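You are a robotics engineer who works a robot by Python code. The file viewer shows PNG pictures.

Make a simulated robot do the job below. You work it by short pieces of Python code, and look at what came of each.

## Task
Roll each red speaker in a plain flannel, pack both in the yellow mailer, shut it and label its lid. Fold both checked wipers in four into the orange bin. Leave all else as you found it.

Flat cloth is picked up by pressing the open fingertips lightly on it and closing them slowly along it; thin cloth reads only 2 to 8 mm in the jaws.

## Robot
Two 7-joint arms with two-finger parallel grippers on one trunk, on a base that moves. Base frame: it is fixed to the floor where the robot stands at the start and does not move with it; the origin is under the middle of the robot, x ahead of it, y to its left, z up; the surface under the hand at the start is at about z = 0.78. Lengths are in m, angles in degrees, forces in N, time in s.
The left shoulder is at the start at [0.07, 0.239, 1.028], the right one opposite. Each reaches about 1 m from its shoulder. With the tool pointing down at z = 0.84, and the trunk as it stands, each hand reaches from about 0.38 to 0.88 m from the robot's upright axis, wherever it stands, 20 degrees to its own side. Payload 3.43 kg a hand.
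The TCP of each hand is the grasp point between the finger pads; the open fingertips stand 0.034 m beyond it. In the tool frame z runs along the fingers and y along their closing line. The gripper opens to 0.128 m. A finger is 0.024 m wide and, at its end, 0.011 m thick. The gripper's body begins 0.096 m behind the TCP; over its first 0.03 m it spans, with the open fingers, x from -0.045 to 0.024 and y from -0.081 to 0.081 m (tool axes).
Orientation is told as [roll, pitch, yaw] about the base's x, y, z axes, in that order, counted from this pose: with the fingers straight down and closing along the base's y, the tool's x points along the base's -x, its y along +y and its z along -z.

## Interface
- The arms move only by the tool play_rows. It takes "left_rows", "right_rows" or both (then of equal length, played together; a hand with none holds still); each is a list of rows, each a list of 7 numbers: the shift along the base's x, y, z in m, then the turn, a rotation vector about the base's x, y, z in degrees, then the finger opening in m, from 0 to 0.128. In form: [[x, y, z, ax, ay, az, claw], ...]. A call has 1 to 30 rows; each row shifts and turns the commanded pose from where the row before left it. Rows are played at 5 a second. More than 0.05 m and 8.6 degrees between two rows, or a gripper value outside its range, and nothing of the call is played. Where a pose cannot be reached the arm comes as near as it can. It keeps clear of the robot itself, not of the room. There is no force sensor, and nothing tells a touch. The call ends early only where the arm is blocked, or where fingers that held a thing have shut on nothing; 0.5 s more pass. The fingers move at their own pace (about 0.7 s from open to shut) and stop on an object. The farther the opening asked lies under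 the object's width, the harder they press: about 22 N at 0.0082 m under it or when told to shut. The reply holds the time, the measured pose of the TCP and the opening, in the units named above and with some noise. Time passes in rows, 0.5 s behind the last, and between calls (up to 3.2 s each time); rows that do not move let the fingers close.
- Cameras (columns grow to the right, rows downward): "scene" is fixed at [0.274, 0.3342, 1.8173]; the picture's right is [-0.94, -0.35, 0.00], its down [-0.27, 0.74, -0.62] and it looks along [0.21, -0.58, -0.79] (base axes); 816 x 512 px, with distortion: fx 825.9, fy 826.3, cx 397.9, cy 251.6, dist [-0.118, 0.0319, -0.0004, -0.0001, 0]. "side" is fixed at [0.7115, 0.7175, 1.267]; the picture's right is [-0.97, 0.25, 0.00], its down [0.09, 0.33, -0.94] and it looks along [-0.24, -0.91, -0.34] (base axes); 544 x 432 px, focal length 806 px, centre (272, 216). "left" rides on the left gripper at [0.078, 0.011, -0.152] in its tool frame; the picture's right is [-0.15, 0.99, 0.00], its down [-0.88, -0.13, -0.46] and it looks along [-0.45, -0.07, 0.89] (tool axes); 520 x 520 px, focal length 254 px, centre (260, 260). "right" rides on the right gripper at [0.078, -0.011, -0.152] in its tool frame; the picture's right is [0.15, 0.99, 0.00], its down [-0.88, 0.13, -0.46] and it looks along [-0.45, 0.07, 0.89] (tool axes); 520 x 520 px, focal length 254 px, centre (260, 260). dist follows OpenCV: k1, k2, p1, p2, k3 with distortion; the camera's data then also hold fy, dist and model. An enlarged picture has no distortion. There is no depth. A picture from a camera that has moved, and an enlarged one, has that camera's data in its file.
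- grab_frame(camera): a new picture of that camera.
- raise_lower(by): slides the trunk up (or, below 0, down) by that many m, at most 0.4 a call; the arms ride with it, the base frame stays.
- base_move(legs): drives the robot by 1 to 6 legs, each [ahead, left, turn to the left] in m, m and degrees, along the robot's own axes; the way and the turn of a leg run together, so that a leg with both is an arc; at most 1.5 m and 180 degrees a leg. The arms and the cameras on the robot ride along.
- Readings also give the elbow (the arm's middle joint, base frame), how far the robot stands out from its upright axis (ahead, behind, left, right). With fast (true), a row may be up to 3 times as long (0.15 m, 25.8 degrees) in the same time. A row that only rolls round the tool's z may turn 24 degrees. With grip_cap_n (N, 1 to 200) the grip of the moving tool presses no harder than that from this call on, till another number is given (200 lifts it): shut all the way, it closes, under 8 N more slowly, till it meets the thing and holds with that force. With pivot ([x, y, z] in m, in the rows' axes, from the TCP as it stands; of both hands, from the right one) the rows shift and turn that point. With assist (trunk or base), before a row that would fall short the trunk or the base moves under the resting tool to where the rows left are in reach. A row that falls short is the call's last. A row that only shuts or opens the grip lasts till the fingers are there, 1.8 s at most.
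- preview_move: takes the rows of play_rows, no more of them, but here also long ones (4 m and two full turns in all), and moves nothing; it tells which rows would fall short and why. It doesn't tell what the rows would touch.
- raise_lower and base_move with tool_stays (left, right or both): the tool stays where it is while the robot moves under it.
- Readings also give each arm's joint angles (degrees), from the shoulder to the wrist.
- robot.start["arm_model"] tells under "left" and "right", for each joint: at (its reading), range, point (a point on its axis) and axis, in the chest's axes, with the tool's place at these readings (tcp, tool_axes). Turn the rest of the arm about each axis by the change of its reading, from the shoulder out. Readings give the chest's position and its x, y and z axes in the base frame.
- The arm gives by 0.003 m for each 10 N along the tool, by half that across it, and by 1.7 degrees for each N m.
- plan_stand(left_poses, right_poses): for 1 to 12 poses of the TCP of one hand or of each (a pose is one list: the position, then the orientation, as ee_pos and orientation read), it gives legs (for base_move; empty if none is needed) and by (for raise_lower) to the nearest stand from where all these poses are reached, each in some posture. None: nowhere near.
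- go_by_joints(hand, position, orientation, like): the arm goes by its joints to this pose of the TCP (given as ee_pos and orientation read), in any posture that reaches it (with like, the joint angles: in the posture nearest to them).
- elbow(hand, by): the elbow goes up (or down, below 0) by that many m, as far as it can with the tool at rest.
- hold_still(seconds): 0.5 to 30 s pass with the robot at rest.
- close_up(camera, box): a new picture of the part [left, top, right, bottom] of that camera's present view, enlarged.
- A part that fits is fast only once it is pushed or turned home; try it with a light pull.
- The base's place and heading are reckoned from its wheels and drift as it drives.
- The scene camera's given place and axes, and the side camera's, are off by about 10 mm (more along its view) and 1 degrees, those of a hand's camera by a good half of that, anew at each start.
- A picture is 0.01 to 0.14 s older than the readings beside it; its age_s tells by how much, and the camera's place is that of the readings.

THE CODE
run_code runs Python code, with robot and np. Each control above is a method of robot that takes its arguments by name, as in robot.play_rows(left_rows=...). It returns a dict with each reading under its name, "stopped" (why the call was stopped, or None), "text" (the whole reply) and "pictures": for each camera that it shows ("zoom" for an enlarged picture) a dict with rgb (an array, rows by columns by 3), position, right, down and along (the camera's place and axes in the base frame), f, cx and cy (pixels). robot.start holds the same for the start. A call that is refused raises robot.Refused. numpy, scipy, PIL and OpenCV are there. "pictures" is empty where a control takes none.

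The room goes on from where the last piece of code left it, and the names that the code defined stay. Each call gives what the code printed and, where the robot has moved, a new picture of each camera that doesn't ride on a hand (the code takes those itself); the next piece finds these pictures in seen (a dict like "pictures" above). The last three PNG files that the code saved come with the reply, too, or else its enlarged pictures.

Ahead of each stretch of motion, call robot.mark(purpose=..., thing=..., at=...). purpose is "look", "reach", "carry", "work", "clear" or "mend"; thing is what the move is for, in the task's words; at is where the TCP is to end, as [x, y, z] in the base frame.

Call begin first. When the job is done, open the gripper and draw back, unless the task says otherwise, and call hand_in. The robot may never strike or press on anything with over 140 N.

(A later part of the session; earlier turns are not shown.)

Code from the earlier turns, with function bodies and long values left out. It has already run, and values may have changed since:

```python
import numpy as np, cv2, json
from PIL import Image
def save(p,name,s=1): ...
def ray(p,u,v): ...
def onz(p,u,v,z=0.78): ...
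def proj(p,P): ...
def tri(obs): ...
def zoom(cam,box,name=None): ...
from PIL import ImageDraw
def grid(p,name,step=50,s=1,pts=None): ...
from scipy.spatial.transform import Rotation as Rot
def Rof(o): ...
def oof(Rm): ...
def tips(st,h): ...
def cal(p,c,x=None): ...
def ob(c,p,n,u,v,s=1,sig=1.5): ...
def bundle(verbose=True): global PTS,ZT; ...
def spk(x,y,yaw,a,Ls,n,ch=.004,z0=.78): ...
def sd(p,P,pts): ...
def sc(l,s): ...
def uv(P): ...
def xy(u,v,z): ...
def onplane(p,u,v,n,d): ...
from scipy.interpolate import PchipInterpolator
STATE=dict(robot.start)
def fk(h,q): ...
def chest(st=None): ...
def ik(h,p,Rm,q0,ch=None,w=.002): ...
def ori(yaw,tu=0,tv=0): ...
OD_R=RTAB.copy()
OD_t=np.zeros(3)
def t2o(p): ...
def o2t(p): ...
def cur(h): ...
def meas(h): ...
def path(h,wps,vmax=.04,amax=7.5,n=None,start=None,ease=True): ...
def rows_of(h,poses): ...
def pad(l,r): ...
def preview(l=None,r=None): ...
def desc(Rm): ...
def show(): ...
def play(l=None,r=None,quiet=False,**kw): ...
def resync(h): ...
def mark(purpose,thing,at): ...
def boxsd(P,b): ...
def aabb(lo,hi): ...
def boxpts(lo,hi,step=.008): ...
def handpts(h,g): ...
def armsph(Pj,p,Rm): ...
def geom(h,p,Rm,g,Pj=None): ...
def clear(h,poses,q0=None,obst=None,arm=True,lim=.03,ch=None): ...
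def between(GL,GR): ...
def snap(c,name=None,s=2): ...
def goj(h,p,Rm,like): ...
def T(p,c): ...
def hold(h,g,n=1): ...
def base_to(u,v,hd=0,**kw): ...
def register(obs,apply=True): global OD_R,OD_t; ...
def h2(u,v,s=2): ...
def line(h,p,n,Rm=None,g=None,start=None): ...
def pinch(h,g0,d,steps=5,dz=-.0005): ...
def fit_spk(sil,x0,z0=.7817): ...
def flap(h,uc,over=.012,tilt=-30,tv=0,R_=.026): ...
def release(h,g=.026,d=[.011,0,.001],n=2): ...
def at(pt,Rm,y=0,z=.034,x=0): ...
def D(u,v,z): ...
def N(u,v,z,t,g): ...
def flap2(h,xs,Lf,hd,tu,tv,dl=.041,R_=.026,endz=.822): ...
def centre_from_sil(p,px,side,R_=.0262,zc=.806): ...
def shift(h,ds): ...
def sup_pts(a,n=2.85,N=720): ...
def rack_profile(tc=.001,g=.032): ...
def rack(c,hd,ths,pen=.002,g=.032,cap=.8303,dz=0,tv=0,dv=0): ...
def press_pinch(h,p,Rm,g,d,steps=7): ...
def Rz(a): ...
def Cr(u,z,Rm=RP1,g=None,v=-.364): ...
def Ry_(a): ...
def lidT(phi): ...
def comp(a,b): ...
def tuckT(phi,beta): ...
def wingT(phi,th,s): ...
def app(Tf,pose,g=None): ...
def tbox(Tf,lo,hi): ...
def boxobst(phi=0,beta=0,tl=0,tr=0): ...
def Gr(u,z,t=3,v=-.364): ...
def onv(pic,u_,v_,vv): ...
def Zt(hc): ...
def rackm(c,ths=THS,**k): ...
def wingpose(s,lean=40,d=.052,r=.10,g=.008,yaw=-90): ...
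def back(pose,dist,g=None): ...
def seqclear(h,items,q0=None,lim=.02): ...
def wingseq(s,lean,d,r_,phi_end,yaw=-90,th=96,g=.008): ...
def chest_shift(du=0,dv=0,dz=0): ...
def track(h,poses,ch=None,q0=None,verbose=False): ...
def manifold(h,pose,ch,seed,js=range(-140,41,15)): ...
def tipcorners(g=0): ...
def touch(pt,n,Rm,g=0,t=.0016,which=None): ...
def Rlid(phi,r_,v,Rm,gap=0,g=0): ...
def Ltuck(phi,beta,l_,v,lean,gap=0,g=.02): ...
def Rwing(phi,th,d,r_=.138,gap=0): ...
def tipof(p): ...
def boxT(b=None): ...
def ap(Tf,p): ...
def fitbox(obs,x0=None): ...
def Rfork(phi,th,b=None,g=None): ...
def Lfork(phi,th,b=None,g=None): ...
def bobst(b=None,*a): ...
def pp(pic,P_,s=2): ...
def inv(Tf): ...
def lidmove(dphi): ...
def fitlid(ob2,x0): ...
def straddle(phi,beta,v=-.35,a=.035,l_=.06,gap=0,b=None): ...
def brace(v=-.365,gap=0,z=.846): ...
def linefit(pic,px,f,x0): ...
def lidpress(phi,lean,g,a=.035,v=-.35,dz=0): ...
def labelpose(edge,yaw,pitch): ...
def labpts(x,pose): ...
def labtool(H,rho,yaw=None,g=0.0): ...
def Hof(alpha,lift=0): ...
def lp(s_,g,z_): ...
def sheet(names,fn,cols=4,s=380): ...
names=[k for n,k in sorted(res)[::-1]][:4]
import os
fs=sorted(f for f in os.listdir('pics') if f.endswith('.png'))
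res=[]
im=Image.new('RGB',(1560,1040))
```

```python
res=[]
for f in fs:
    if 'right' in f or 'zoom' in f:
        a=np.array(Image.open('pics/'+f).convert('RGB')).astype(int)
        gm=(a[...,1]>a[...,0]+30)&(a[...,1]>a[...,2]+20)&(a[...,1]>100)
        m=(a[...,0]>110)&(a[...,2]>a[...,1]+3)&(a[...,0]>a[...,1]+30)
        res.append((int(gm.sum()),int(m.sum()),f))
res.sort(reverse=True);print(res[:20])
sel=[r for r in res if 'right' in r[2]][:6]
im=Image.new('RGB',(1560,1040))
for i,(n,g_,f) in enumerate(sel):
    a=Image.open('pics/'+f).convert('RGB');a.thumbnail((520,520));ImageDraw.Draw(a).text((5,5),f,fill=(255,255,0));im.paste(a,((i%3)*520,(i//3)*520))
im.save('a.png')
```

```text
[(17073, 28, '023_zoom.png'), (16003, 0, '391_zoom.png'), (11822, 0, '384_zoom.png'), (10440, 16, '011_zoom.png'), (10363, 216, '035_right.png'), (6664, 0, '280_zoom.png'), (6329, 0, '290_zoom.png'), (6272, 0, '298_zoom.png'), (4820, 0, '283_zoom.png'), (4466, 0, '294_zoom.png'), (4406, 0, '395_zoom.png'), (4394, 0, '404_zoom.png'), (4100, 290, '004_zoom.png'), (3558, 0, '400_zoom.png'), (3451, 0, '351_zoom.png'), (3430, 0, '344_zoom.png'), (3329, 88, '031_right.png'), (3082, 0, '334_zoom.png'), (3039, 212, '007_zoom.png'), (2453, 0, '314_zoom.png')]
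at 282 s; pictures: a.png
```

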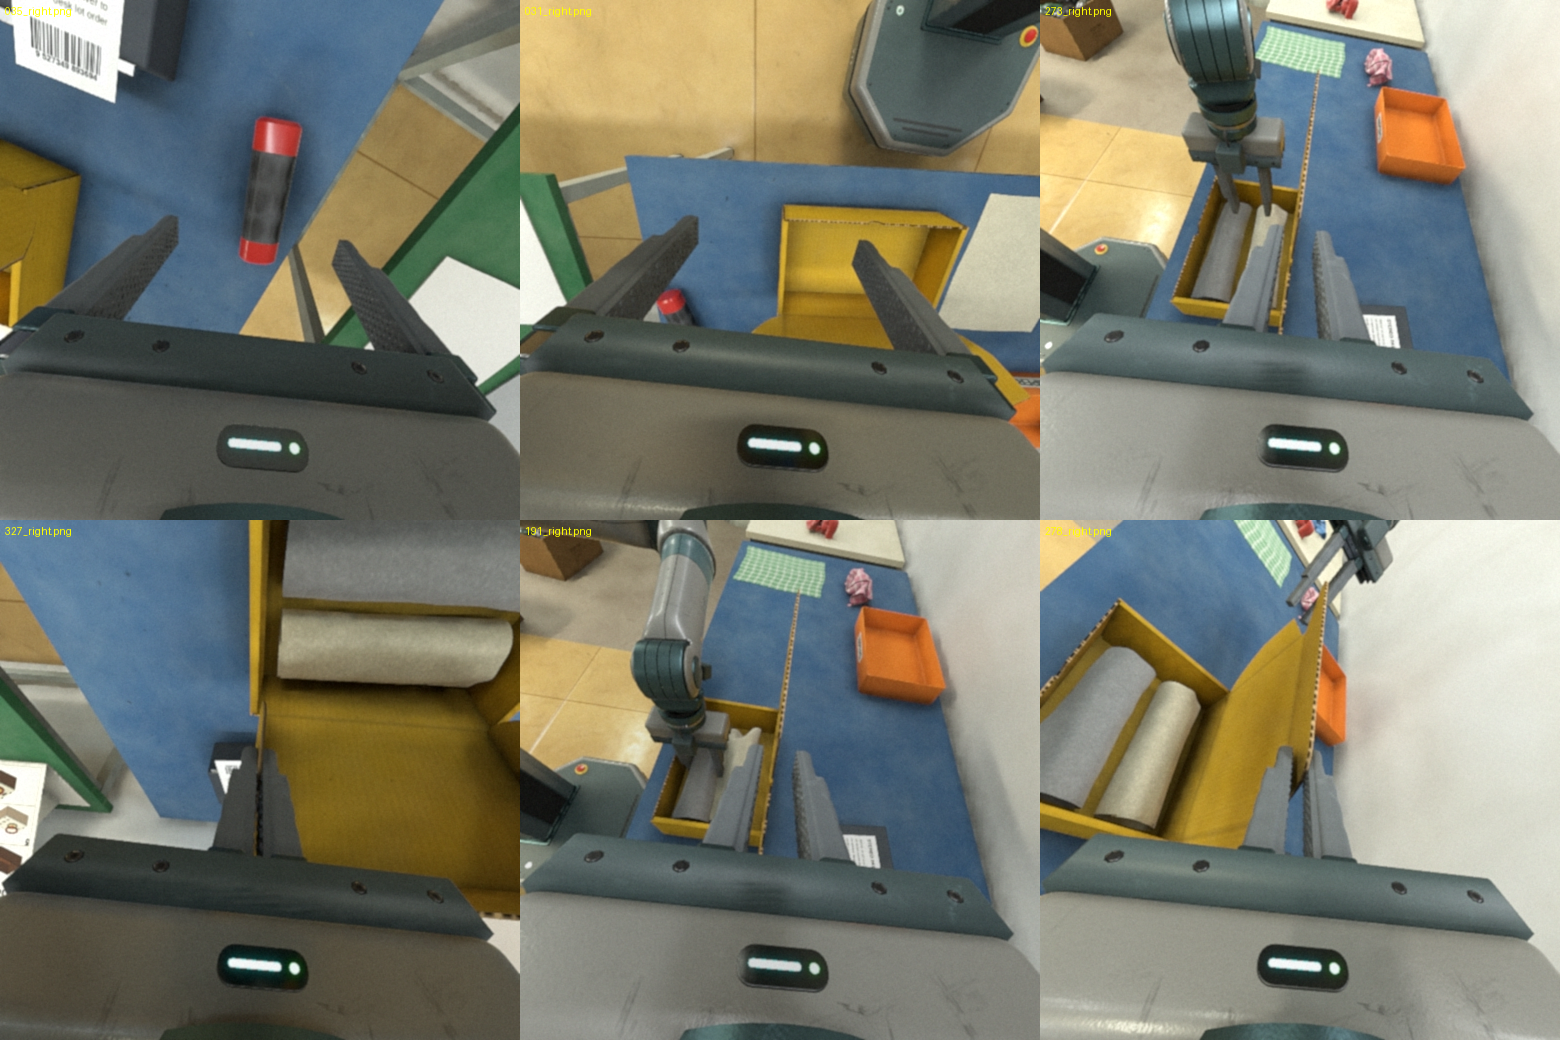

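```python
def pairpose(c,ang,sp,lean=0,out=0,g=0):
    "both hands with tips at c +- sp/2 along the hands' line (ang 0: along v, left on +v); lean: fingers point ahead (ang 0: +u); out: hands tilt apart"
    Q=Rot.from_euler('z',ang,degrees=True).as_matrix()
    RL=Q@Rot.from_euler('y',-lean,degrees=True).as_matrix()@ori(-90,0,-out)
    RR=Q@Rot.from_euler('y',-lean,degrees=True).as_matrix()@ori(90,0,out)
    c=np.array(c,float);d=Q@np.array([0,sp/2,0])
    return (at(c+d,RL),RL,g),(at(c-d,RR),RR,g)
b0=o2t([*STATE['robot x, y, heading'][:2],0]);print(b0)
ZT=.7805
keys=[('hover',[.466,.61,ZT+.2],0,.25,0,0),('pinch1',[.466,.61,ZT],0,.25,0,0),('lift',[.5,.55,ZT+.21],0,.25,0,0),('touch',[.68,.3,ZT+.17],0,.25,10,0),('laid',[.51,.3,ZT+.01],0,.25,30,0),
('mid',[.56,.3,ZT+.1],-45,.2,0,3),('pinch2',[.59,.3,ZT],-90,.13,0,6),('lift2',[.59,.3,ZT+.2],-90,.13,0,6),('mid',[.75,.2,ZT+.26],-45,.13,10,6),('overbin',[.98,.145,ZT+.17],0,.13,30,6),('inbin',[.845,.145,ZT+.015],0,.13,22,6)]
for bu,bv,dz in[(0,.25,-.15),(.03,.25,-.15),(0,.2,-.15),(0,.3,-.15),(0,.25,-.22)]:
    ch=chest_shift(bu-b0[0],bv-b0[1],dz);print('stand',bu,bv,dz)
    P2=[pairpose(*k[1:]) for k in keys]
    for i,h in enumerate(('left','right')):
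        o=track(h,[p[i] for p in P2],ch=ch)
        print(' ',h,[(k[0],int(x[0]),x[1],round(x[2],1)) for k,x in zip(keys,o)])
```

```text
[-0.183  -0.3581  0.    ]
stand 0 0.25 -0.15
  left [('hover', 18, 6, np.float64(0.0)), ('pinch1', 30, 4, np.float64(0.0)), ('lift', 20, 6, np.float64(0.0)), ('touch', 33, 6, np.float64(0.0)), ('laid', 5, 4, np.float64(0.0)), ('mid', 21, 6, np.float64(0.0)), ('pinch2', 26, 6, np.float64(0.0)), ('lift2', 12, 6, np.float64(0.0)), ('mid', 21, 6, np.float64(0.0)), ('overbin', 7, 4, np.float64(2.8)), ('inbin', 25, 2, np.float64(0.0))]
  right [('hover', 4, 2, np.float64(0.0)), ('pinch1', 7, 2, np.float64(0.0)), ('lift', 5, 6, np.float64(0.0)), ('touch', 14, 6, np.float64(0.0)), ('laid', 11, 6, np.float64(0.0)), ('mid', 0, 6, np.float64(0.0)), ('pinch2', 3, 6, np.float64(0.0)), ('lift2', 0, 6, np.float64(0.0)), ('mid', 7, 6, np.float64(0.0)), ('overbin', 8, 4, np.float64(0.7)), ('inbin', 0, 4, np.float64(5.1))]
stand 0.03 0.25 -0.15
  left [('hover', 17, 6, np.float64(0.0)), ('pinch1', 25, 4, np.float64(0.0)), ('lift', 19, 6, np.float64(0.0)), ('touch', 32, 6, np.float64(0.0)), ('laid', 1, 4, np.float64(0.0)), ('mid', 20, 6, np.float64(0.0)), ('pinch2', 26, 6, np.float64(0.0)), ('lift2', 12, 6, np.float64(0.0)), ('mid', 21, 6, np.float64(0.0)), ('overbin', 7, 4, np.float64(0.8)), ('inbin', 29, 2, np.float64(0.0))]
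  right [('hover', 4, 2, np.float64(0.0)), ('pinch1', 7, 2, np.float64(0.0)), ('lift', 4, 6, np.float64(0.0)), ('touch', 13, 6, np.float64(0.0)), ('laid', 7, 6, np.float64(0.0)), ('mid', 0, 6, np.float64(0.0)), ('pinch2', 2, 6, np.float64(0.0)), ('lift2', 0, 6, np.float64(0.0)), ('mid', 6, 6, np.float64(0.0)), ('overbin', 33, 2, np.float64(0.0)), ('inbin', 47, 6, np.float64(0.0))]
stand 0 0.2 -0.15
  left [('hover', 17, 6, np.float64(0.0)), ('pinch1', 36, 4, np.float64(0.0)), ('lift', 18, 6, np.float64(0.0)), ('touch', 32, 6, np.float64(0.0)), ('laid', 4, 4, np.float64(0.0)), ('mid', 21, 6, np.float64(0.0)), ('pinch2', 26, 6, np.float64(0.0)), ('lift2', 12, 6, np.float64(0.0)), ('mid', 21, 6, np.float64(0.0)), ('overbin', 7, 4, np.float64(1.8)), ('inbin', 31, 2, np.float64(0.0))]
  right [('hover', 0, 2, np.float64(0.0)), ('pinch1', 0, 2, np.float64(0.0)), ('lift', 7, 2, np.float64(0.0)), ('touch', 19, 6, np.float64(0.0)), ('laid', 12, 6, np.float64(0.0)), ('mid', 3, 6, np.float64(0.0)), ('pinch2', 7, 6, np.float64(0.0)), ('lift2', 0, 6, np.float64(0.0)), ('mid', 7, 6, np.float64(0.0)), ('overbin', 8, 4, np.float64(1.1)), ('inbin', 0, 4, np.float64(4.8))]
stand 0 0.3 -0.15
  left [('hover', 20, 6, np.float64(0.0)), ('pinch1', 26, 4, np.float64(0.0)), ('lift', 22, 6, np.float64(0.0)), ('touch', 33, 6, np.float64(0.0)), ('laid', 7, 4, np.float64(0.0)), ('mid', 20, 6, np.float64(0.0)), ('pinch2', 26, 6, np.float64(0.0)), ('lift2', 12, 6, np.float64(0.0)), ('mid', 19, 2, np.float64(0.0)), ('overbin', 7, 2, np.float64(4.1)), ('inbin', 17, 2, np.float64(0.0))]
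  right [('hover', 4, 6, np.float64(0.0)), ('pinch1', 14, 2, np.float64(0.0)), ('lift', 4, 6, np.float64(0.0)), ('touch', 15, 6, np.float64(0.0)), ('laid', 9, 4, np.float64(0.0)), ('mid', 1, 6, np.float64(0.0)), ('pinch2', 3, 6, np.float64(0.0)), ('lift2', 0, 6, np.float64(0.0)), ('mid', 7, 6, np.float64(0.0)), ('overbin', 8, 4, np.float64(0.7)), ('inbin', 0, 4, np.float64(5.2))]
stand 0 0.25 -0.22
  left [('hover', 9, 6, np.float64(0.0)), ('pinch1', 27, 4, np.float64(0.0)), ('lift', 12, 6, np.float64(0.0)), ('touch', 28, 6, np.float64(0.0)), ('laid', 1, 4, np.float64(0.0)), ('mid', 16, 6, np.float64(0.0)), ('pinch2', 21, 6, np.float64(0.0)), ('lift2', 7, 6, np.float64(0.0)), ('mid', 17, 6, np.float64(0.0)), ('overbin', 7, 4, np.float64(3.0)), ('inbin', 26, 2, np.float64(0.0))]
  right [('hover', 2, 6, np.float64(0.0)), ('pinch1', 7, 2, np.float64(0.0)), ('lift', 2, 6, np.float64(0.0)), ('touch', 9, 6, np.float64(0.0)), ('laid', 5, 6, np.float64(0.0)), ('mid', 0, 6, np.float64(0.0)), ('pinch2', 2, 6, np.float64(0.0)), ('lift2', 0, 6, np.float64(0.0)), ('mid', 5, 6, np.float64(0.0)), ('overbin', 8, 4, np.float64(0.9)), ('inbin', 0, 4, np.float64(5.7))]
at 282 s; pictures: none, as the robot has not moved
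```

```python
mark('reach','green checked wiper',[.466,.73,1.02])
base_to(-.10,.61)
WL0=snap('left','l.png');WR0=snap('right','r.png')
```

```text
left [0.473  0.7481 1.0212] rpy [ -0.1   0.  -88.7] g 0.0412 err mm [0. 0. 0.] deg 0.0 q [93.2, 33.0, -106.8, 108.4, 87.7, -74.8, -13.5] elb [0.354 1.055 1.349]
right [0.4794 0.46   1.0201] rpy [ 0.  -0.2 91.2] g 0.0421 err mm [0. 0. 0.] deg 0.0 q [67.8, 33.3, -71.5, 107.5, 73.7, -100.5, -21.5] elb [0.329 0.159 1.205]
t 287.6 chest [-0.0865  0.607   1.3368] stopped None
base [-0.0944  0.6073  0.    ] [-0.1786, 0.5801, 7.2]
at 288 s; pictures: scene, side, l.png, r.png
```

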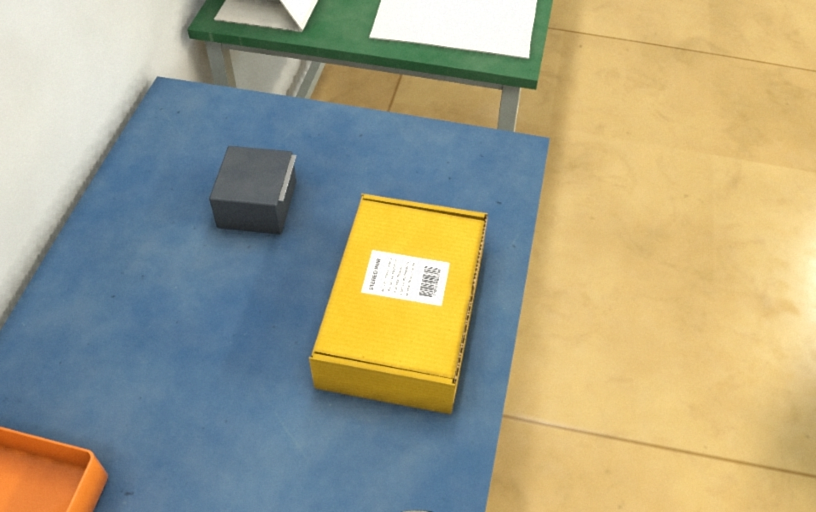

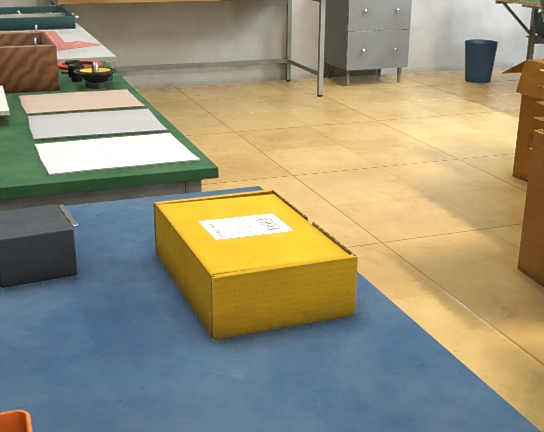

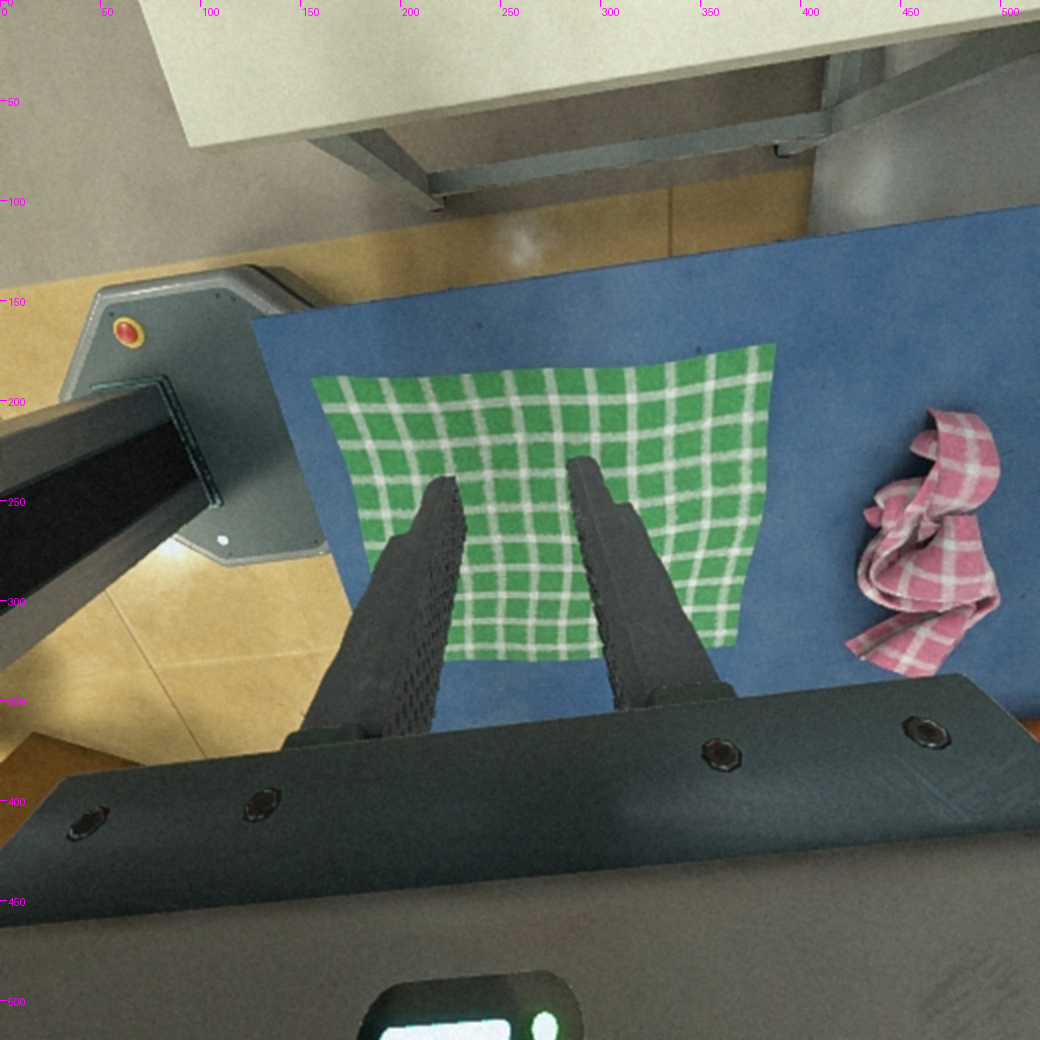

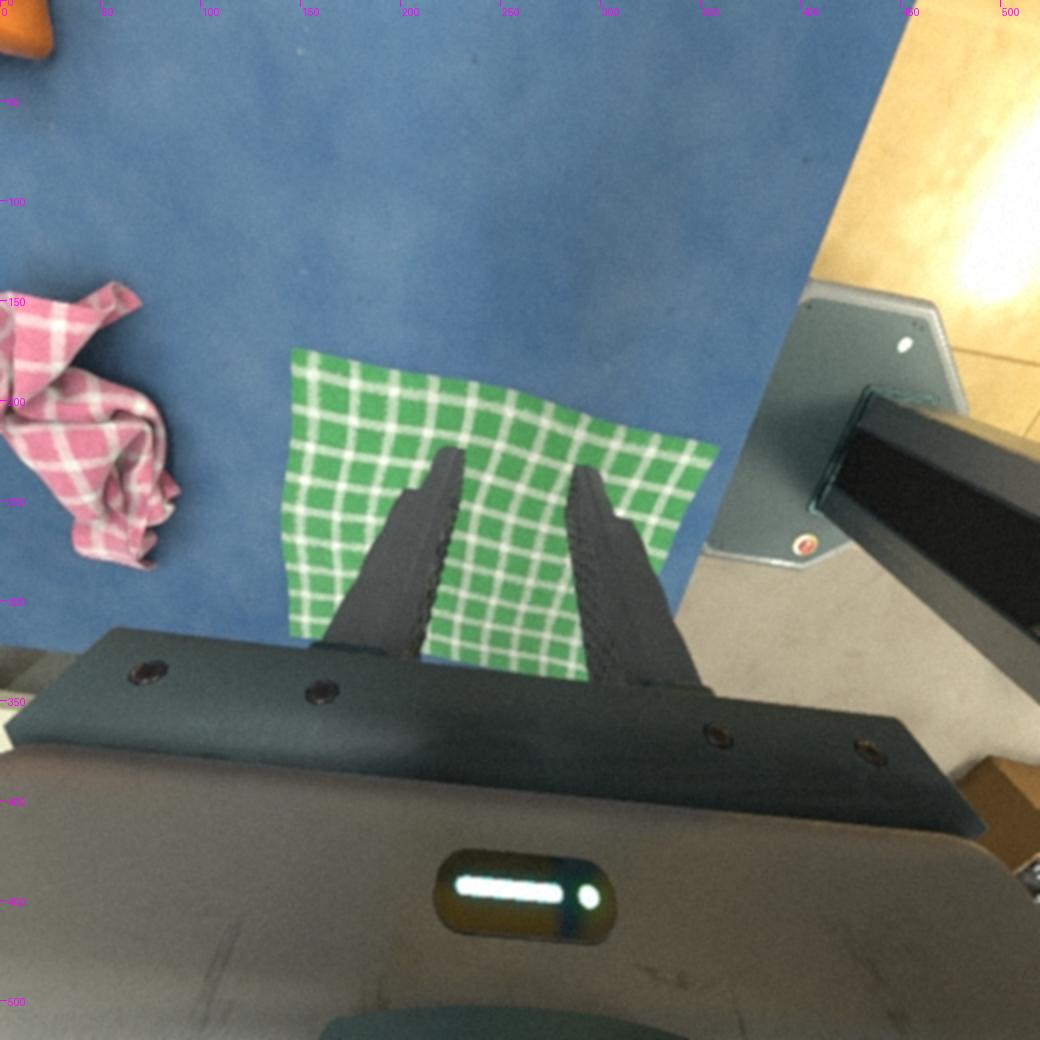

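```python
import cv2
def ortho(p,c,u0,u1,v0,v1,z=.7815,res=.0007,name=None,pts=None,step=.05):
    "top view; picture up is +u, picture left is +v"
    q=T(p,c);us=np.arange(u1,u0,-res);vs=np.arange(v1,v0,-res);U,V=np.meshgrid(us,vs,indexing='ij')
    P=np.stack([U,V,np.full_like(U,z)],-1).reshape(-1,3);uv=proj(q,P).reshape(len(us),len(vs),2).astype('f4')
    im=Image.fromarray(cv2.remap(p['rgb'],uv[...,0],uv[...,1],cv2.INTER_CUBIC));d=ImageDraw.Draw(im)
    for u in np.arange(np.ceil(u0/step)*step,u1,step):
        y=(u1-u)/res;d.text((2,y-5),f'{u:.2f}',fill=(255,255,0))
        for v in np.arange(np.ceil(v0/step)*step,v1,step):
            x=(v1-v)/res;d.line([(x-2,y),(x+2,y)],fill=(255,255,0));d.line([(x,y-2),(x,y+2)],fill=(255,255,0))
    for v in np.arange(np.ceil(v0/step)*step,v1,step): d.text(((v1-v)/res-10,2),f'{v:.2f}',fill=(255,255,0))
    for P_ in (pts if pts is not None else []):
        x=(v1-P_[1])/res;y=(u1-P_[0])/res;d.ellipse([x-4,y-4,x+4,y+4],outline=(255,0,0))
    if name: im.save(name)
    return im
def side_by(ims,name):
    o=Image.new('RGB',(sum(i.width for i in ims),max(i.height for i in ims)));x=0
    for i in ims: o.paste(i,(x,0));x+=i.width
    o.save(name)
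side_by([ortho(WL0,'left',.24,.95,.35,.88),ortho(WR0,'right',.24,.95,.35,.88)],'a.png')
ZPL=zoom('left',[385,195,520,345],'b.png');ZPR=zoom('right',[0,130,150,295],'c.png')
print('od' in WL0,'od' in ZPL)
TL0=T(WL0,'left');TR0=T(WR0,'right')
for n,(x,y) in dict(NL=(312,378),FL=(776,343),FR=(735,646),tabL=(251,319)).items(): print('L',n,onz(TL0,x/2-.25,y/2-.25,.781).round(4))
for n,(x,y) in dict(FR=(292,348),NR=(720,447),FL=(290,636),e1=(910,20),e2=(678,610)).items(): print('R',n,onz(TR0,x/2-.25,y/2-.25,.781).round(4))
```

```text
False False
L NL [0.3199 0.7733 0.781 ]
L FL [0.6601 0.7528 0.781 ]
L FR [0.6461 0.4726 0.781 ]
L tabL [0.29   0.8187 0.781 ]
R FR [0.6495 0.4686 0.781 ]
R NR [0.3084 0.4899 0.781 ]
R FL [0.6627 0.7495 0.781 ]
R e1 [0.289 0.224 0.781]
R e2 [0.2918 0.6542 0.781 ]
at 288 s; pictures: a.png, b.png, c.png
```

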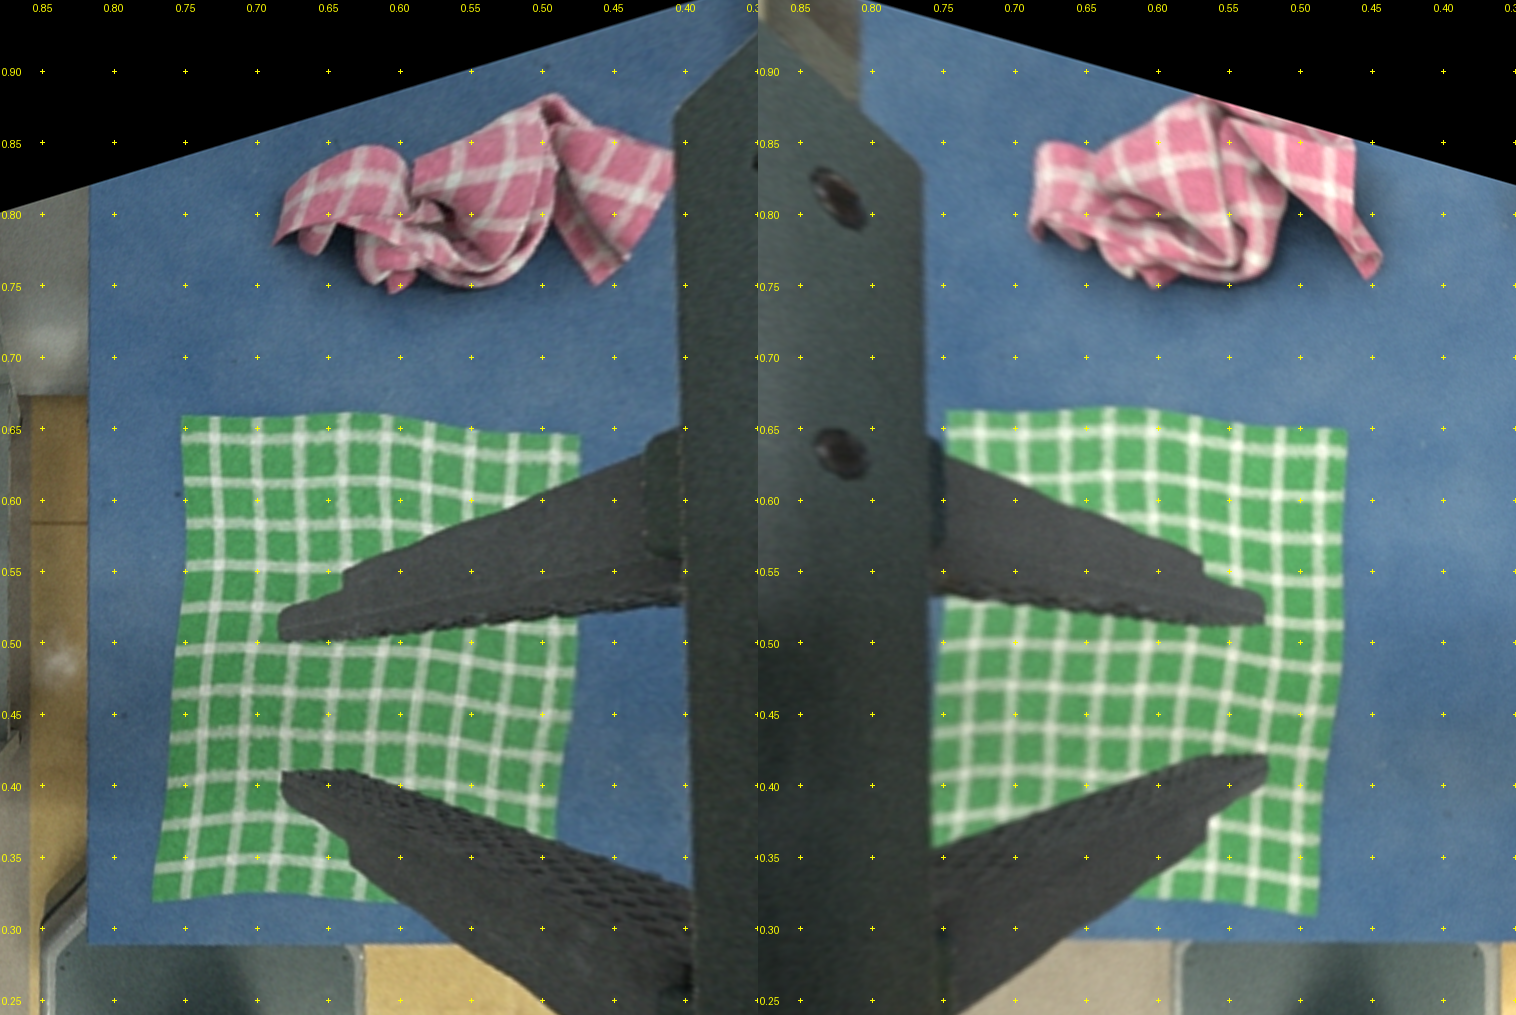

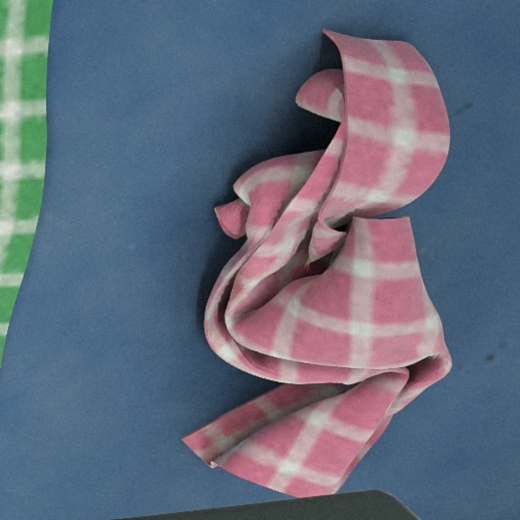

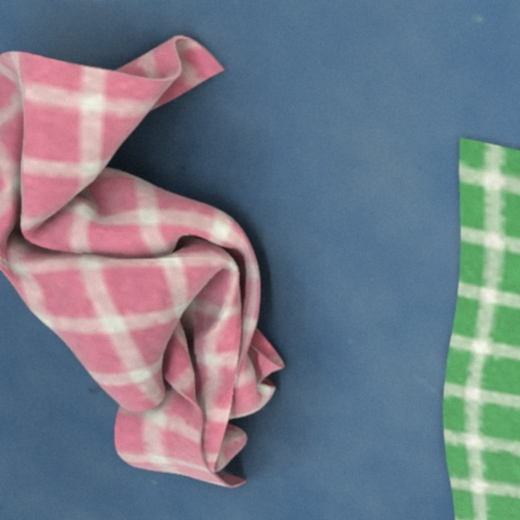

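```python
OD_t=OD_t+OD_R@np.array([.013,.013,0])
for p_ in (WL0,WR0,ZPL,ZPR): p_['od']=(OD_R.copy(),OD_t.copy())
print(cur('left')[0],cur('right')[0])
b0=o2t([*STATE['robot x, y, heading'][:2],0]);print(b0)
def seq(keys,ch=None,q0=(None,None),n=4):
    P2=[pairpose(*k[1:]) for k in keys];qs=[]
    for i,h in enumerate(('left','right')):
        ps=[P2[0][i]];idx=[0]
        for a,b in zip(P2,P2[1:]): ps+=path(h,[b[i]],start=a[i],ease=False);idx.append(len(ps)-1)
        o=track(h,ps,ch=ch,q0=q0[i]);qs.append(o[-1][3])
        print(' ',h,[(k[0],int(o[j][0]),o[j][1],round(float(o[j][2]),1)) for k,j in zip(keys,idx)],o[-1][3].round(0))
    return qs
keys=[('hover',[.472,.603,ZT+.2],0,.25,0,0),('pinch1',[.472,.603,ZT],-3,.24,0,0),('lift',[.62,.6,ZT+.18],0,.24,10,0),('laid',[.43,.6,ZT+.008],0,.24,35,0),
('mid',[.47,.6,ZT+.07],-45,.2,10,3),('pinch2',[.5,.6,ZT],-90,.13,0,6),('lift2',[.5,.6,ZT+.2],-90,.13,0,6),('carry',[.6,.6,ZT+.24],0,.13,20,6)]
qs=seq(keys)
for bu in(0,.03):
    seq([keys[-1][:1]+([.6+bu+.107,.145,ZT+.24],)+keys[-1][2:],('overbin',[.98,.145,ZT+.22],0,.13,35,6),('touch',[.98,.145,ZT+.13],0,.13,32,6),('inbin',[.845,.145,ZT+.015],0,.13,22,6)],ch=chest_shift(bu-b0[0],.145-b0[1],0),q0=qs)
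```

```text
[0.46   0.7351 1.0212] [0.4664 0.447  1.0201]
[-0.1074  0.5943  0.    ]
  left [('hover', 39, 4, 0.0), ('pinch1', 33, 3, 0.0), ('lift', 40, 3, 0.0), ('laid', 27, 4, 0.0), ('mid', 28, 3, 0.0), ('pinch2', 22, 2, 0.0), ('lift2', 30, 2, 0.0), ('carry', 31, 3, 0.0)] [ 100.   23. -116.   96.   78.  -56.  -12.]
  right [('hover', 14, 6, 0.0), ('pinch1', 31, 6, 0.0), ('lift', 26, 6, 0.0), ('laid', 27, 4, 0.0), ('mid', 4, 6, 0.0), ('pinch2', 12, 6, 0.0), ('lift2', 0, 6, 0.0), ('carry', 29, 6, 0.0)] [ 73.  24. -75.  96.  59. -86. -24.]
  left [('carry', 31, 3, 0.0), ('overbin', 7, 4, 0.5), ('touch', 7, 4, 2.8), ('inbin', 27, 2, 0.0)] [  69.    5. -100.   37.   76.  -46.  -50.]
  right [('carry', 29, 6, 0.0), ('overbin', 7, 4, 0.5), ('touch', 7, 4, 2.7), ('inbin', 0, 4, 1.6)] [ 67. -10. -58.   2.  54. -48. -79.]
  left [('carry', 31, 3, 0.0), ('overbin', 27, 2, 0.0), ('touch', 7, 4, 0.5), ('inbin', 31, 2, 0.0)] [  75.    9. -114.   51.   78.  -41.  -36.]
  right [('carry', 29, 6, 0.0), ('overbin', 27, 2, 0.0), ('touch', 7, 4, 0.4), ('inbin', 0, 4, 3.6)] [ 67. -11. -70.   2.  66. -52. -78.]
at 288 s; pictures: none, as the robot has not moved
```

```python
RL=ori(-93);RR=ori(87)
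pL=np.array([.477,.723,.836]);pR=np.array([.467,.481,.836])
mark('reach','green checked wiper',pL)
L=path('left',[(pL,RL,.043)]);R=path('right',[(pR,RR,.043)],n=len(L))
play(L,R,grip_cap_n=200)
WL1=snap('left');WR1=snap('right')
side_by([ortho(WL1,'left',.26,.70,.42,.80,res=.0005,pts=[pL,pR]),ortho(WR1,'right',.26,.70,.42,.80,res=.0005,pts=[pL,pR])],'a.png')
side_by([Image.fromarray(WL1['rgb']),Image.fromarray(WR1['rgb'])],'b.png')
```

```text
left [0.4766 0.7239 0.8356] rpy [  0.2   0.2 -93. ] g 0.0412 err mm [-0.4  0.9 -0.4] deg 0.3 q [76.9, 26.0, -112.3, 92.2, 75.1, -63.0, -20.8] elb [0.35  0.995 1.235]
right [0.4669 0.48   0.8359] rpy [ 0.  -0.2 87.3] g 0.0421 err mm [-0.1 -1.  -0.1] deg 0.3 q [54.6, 27.0, -78.4, 93.6, 58.3, -86.2, -22.9] elb [0.292 0.189 1.113]
t 290.4 chest [-0.099   0.5948  1.3368] stopped None
at 290 s; pictures: scene, side, a.png, b.png
```

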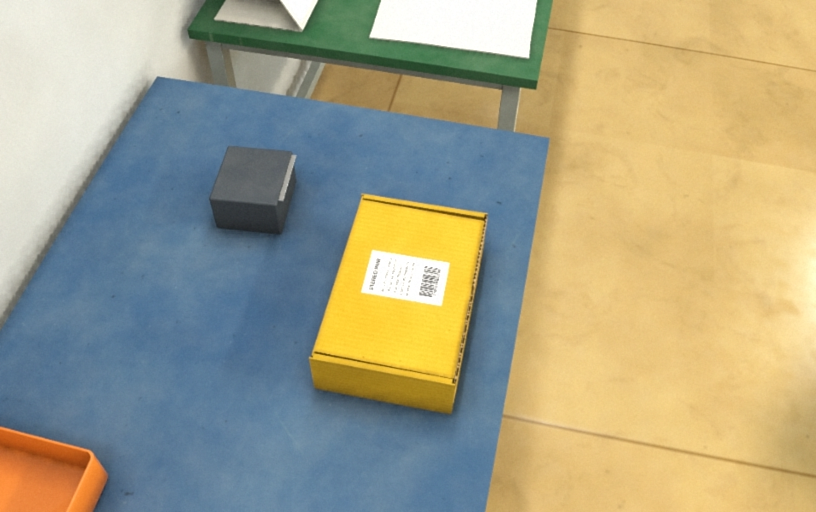

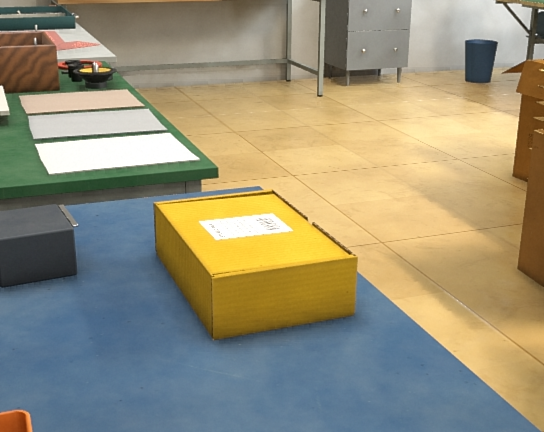

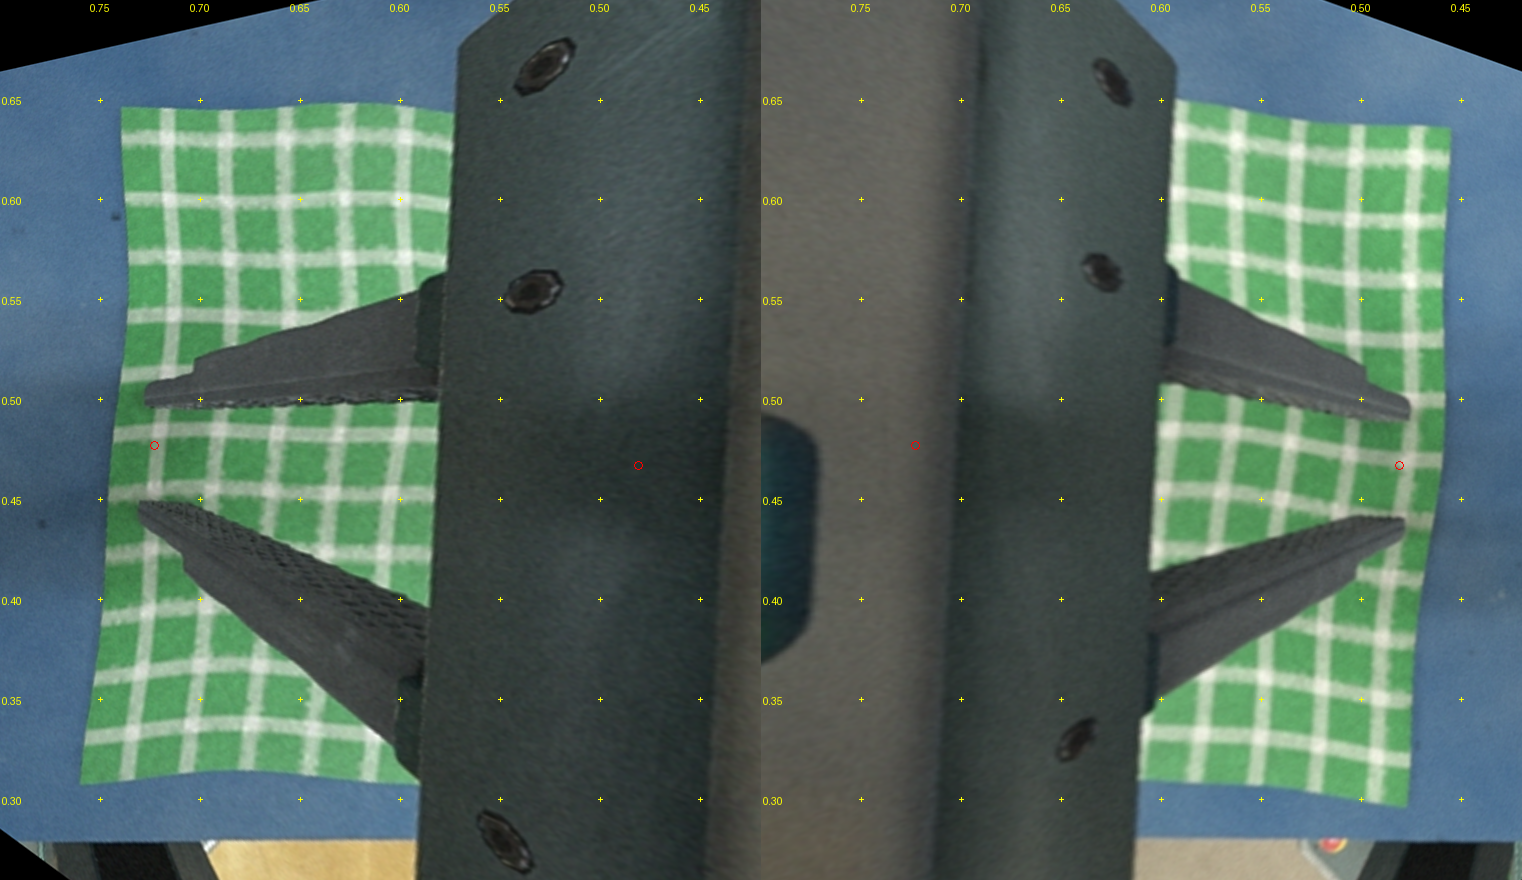

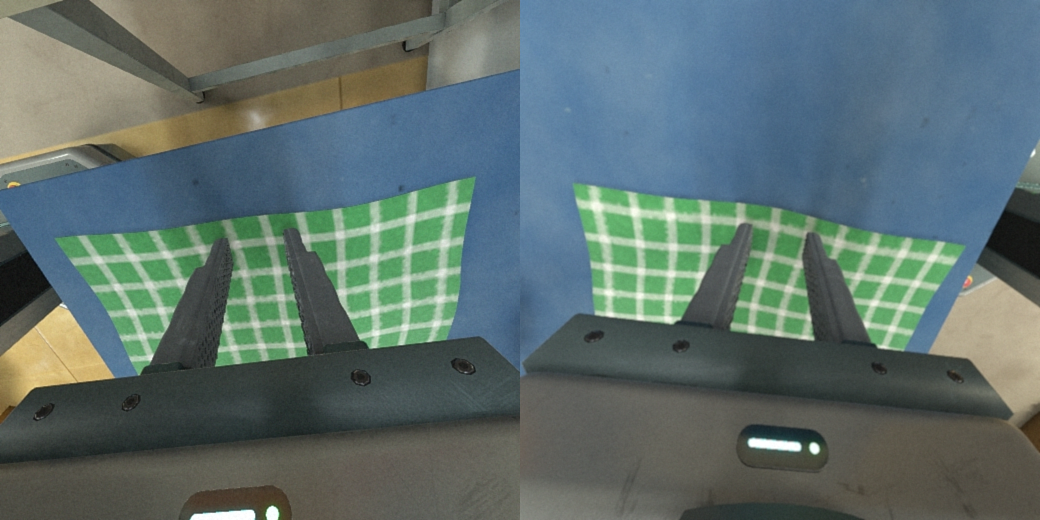

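```python
pL=np.array([.4778,.722,.8128]);pR=np.array([.4682,.482,.8128])
mark('work','green checked wiper',pL)
L=press_pinch('left',pL,RL,.043,[0,0,0]);R=press_pinch('right',pR,RR,.043,[0,0,0])
play(L,R)
WL2=snap('left');WR2=snap('right')
side_by([Image.fromarray(WL2['rgb']).resize((780,780)),Image.fromarray(WR2['rgb']).resize((780,780))],'b.png')
```

```text
left [0.4782 0.7221 0.8154] rpy [  0.2   0.1 -93.3] g 0.0067 err mm [0.4 0.1 2.6] deg 0.4 q [74.8, 25.0, -112.4, 89.3, 74.3, -61.7, -22.2] elb [0.349 0.988 1.22 ]
right [0.4685 0.4823 0.8158] rpy [-0.   0.2 87.1] g 0.0064 err mm [0.3 0.3 3. ] deg 0.2 q [53.4, 25.8, -79.0, 90.5, 57.1, -84.5, -23.8] elb [0.29  0.198 1.104]
t 299.2 chest [-0.1007  0.5947  1.3368] stopped None
at 299 s; pictures: scene, side, b.png
```

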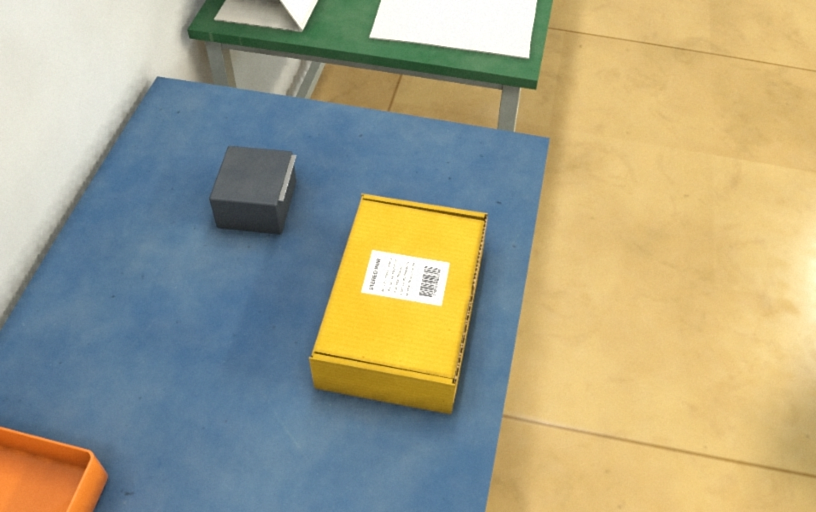

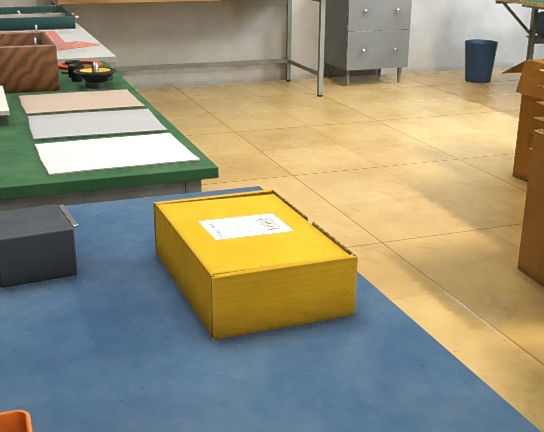

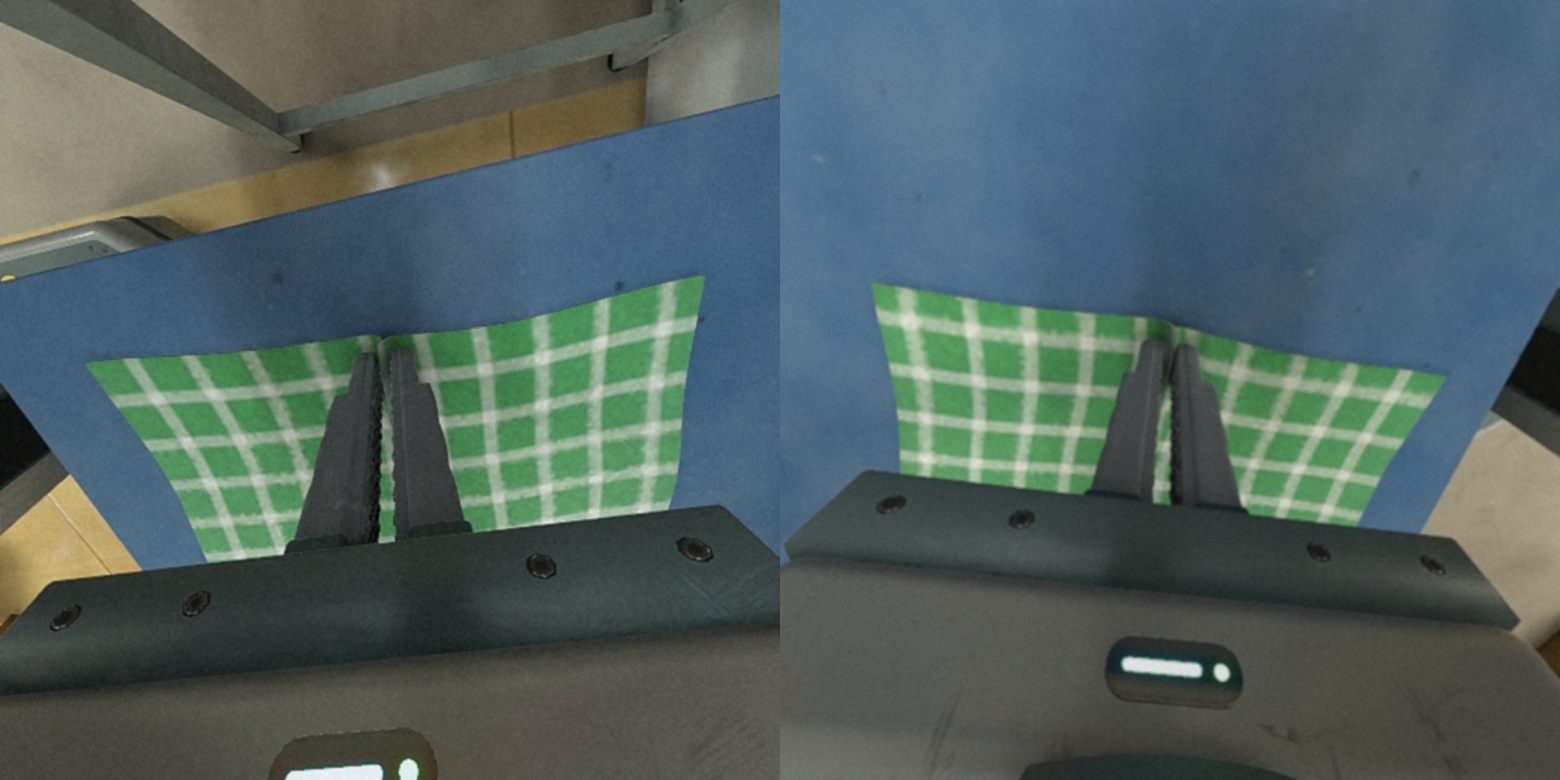

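```python
def pairpath(keys,vmax=.035,amax=7.5,n=None,g=None):
    "keys: (centre,ang,spacing,lean,out[,g]); first key is the start; both hands stay a rigid pair"
    K=np.array([[*k[0],*k[1:5],k[5] if len(k)>5 else 0] for k in keys],float)
    d=[]
    for a,b in zip(K,K[1:]):
        A_=pairpose(a[:3],*a[3:]);B_=pairpose(b[:3],*b[3:])
        d.append(max(max(np.linalg.norm(x[0]-y[0])/vmax,np.degrees(Rot.from_matrix(x[1]@y[1].T).magnitude())/amax) for x,y in zip(A_,B_)) or .3)
    s=np.r_[0,np.cumsum(d)];F=PchipInterpolator(s,K);N=n or int(np.ceil(s[-1]+1.5))
    while True:
        sp=np.ones(N)
        if N>2: sp[0]=.55;sp[-1]=.4
        if N>4: sp[-2]=.75
        P2=[pairpose(x[:3],*x[3:]) for x in F(np.r_[0,np.minimum(np.cumsum(sp)/sp.sum()*s[-1],s[-1])])]
        if all(np.linalg.norm(b[i][0]-a[i][0])<.048 and Rot.from_matrix(b[i][1]@a[i][1].T).magnitude()<np.radians(8.3) for a,b in zip(P2,P2[1:]) for i in(0,1)): break
        N+=1
    return [p[0] for p in P2[1:]],[p[1] for p in P2[1:]]
k0=([.473,.602,.7788],-2.3,.2402,0,0)
k1=([.49,.60,ZT+.07],-2,.240,0,0)
k2=([.60,.595,ZT+.18],0,.240,8,0)
L,R=pairpath([k0,k1,k2],vmax=.03)
print(len(L),L[0][0],R[0][0])
mark('work','green checked wiper',L[-1][0])
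play(L,R)
WL3=snap('left');WR3=snap('right')
def two(a,b,name='b.png',s=780): side_by([Image.fromarray(a['rgb']).resize((s,s),Image.LANCZOS),Image.fromarray(b['rgb']).resize((s,s),Image.LANCZOS)],name)
two(WL3,WR3)
```

```text
10 [0.4794 0.7216 0.8279] [0.4699 0.4816 0.8279]
left [0.5955 0.7156 0.9941] rpy [  8.1  -0.1 -90. ] g 0.0024 err mm [ 0.2  0.6 -0.1] deg 0.1 q [89.7, 24.2, -106.1, 84.8, 83.5, -69.7, -27.1] elb [0.368 0.982 1.325]
right [0.5957 0.4748 0.9949] rpy [-8.   0.1 90.1] g 0.0025 err mm [ 0.4 -0.2  0.7] deg 0.1 q [70.0, 24.0, -73.2, 84.7, 64.0, -91.8, -33.5] elb [0.349 0.21  1.206]
t 301.8 chest [-0.0982  0.5949  1.3353] stopped None
at 302 s; pictures: scene, side, b.png
```

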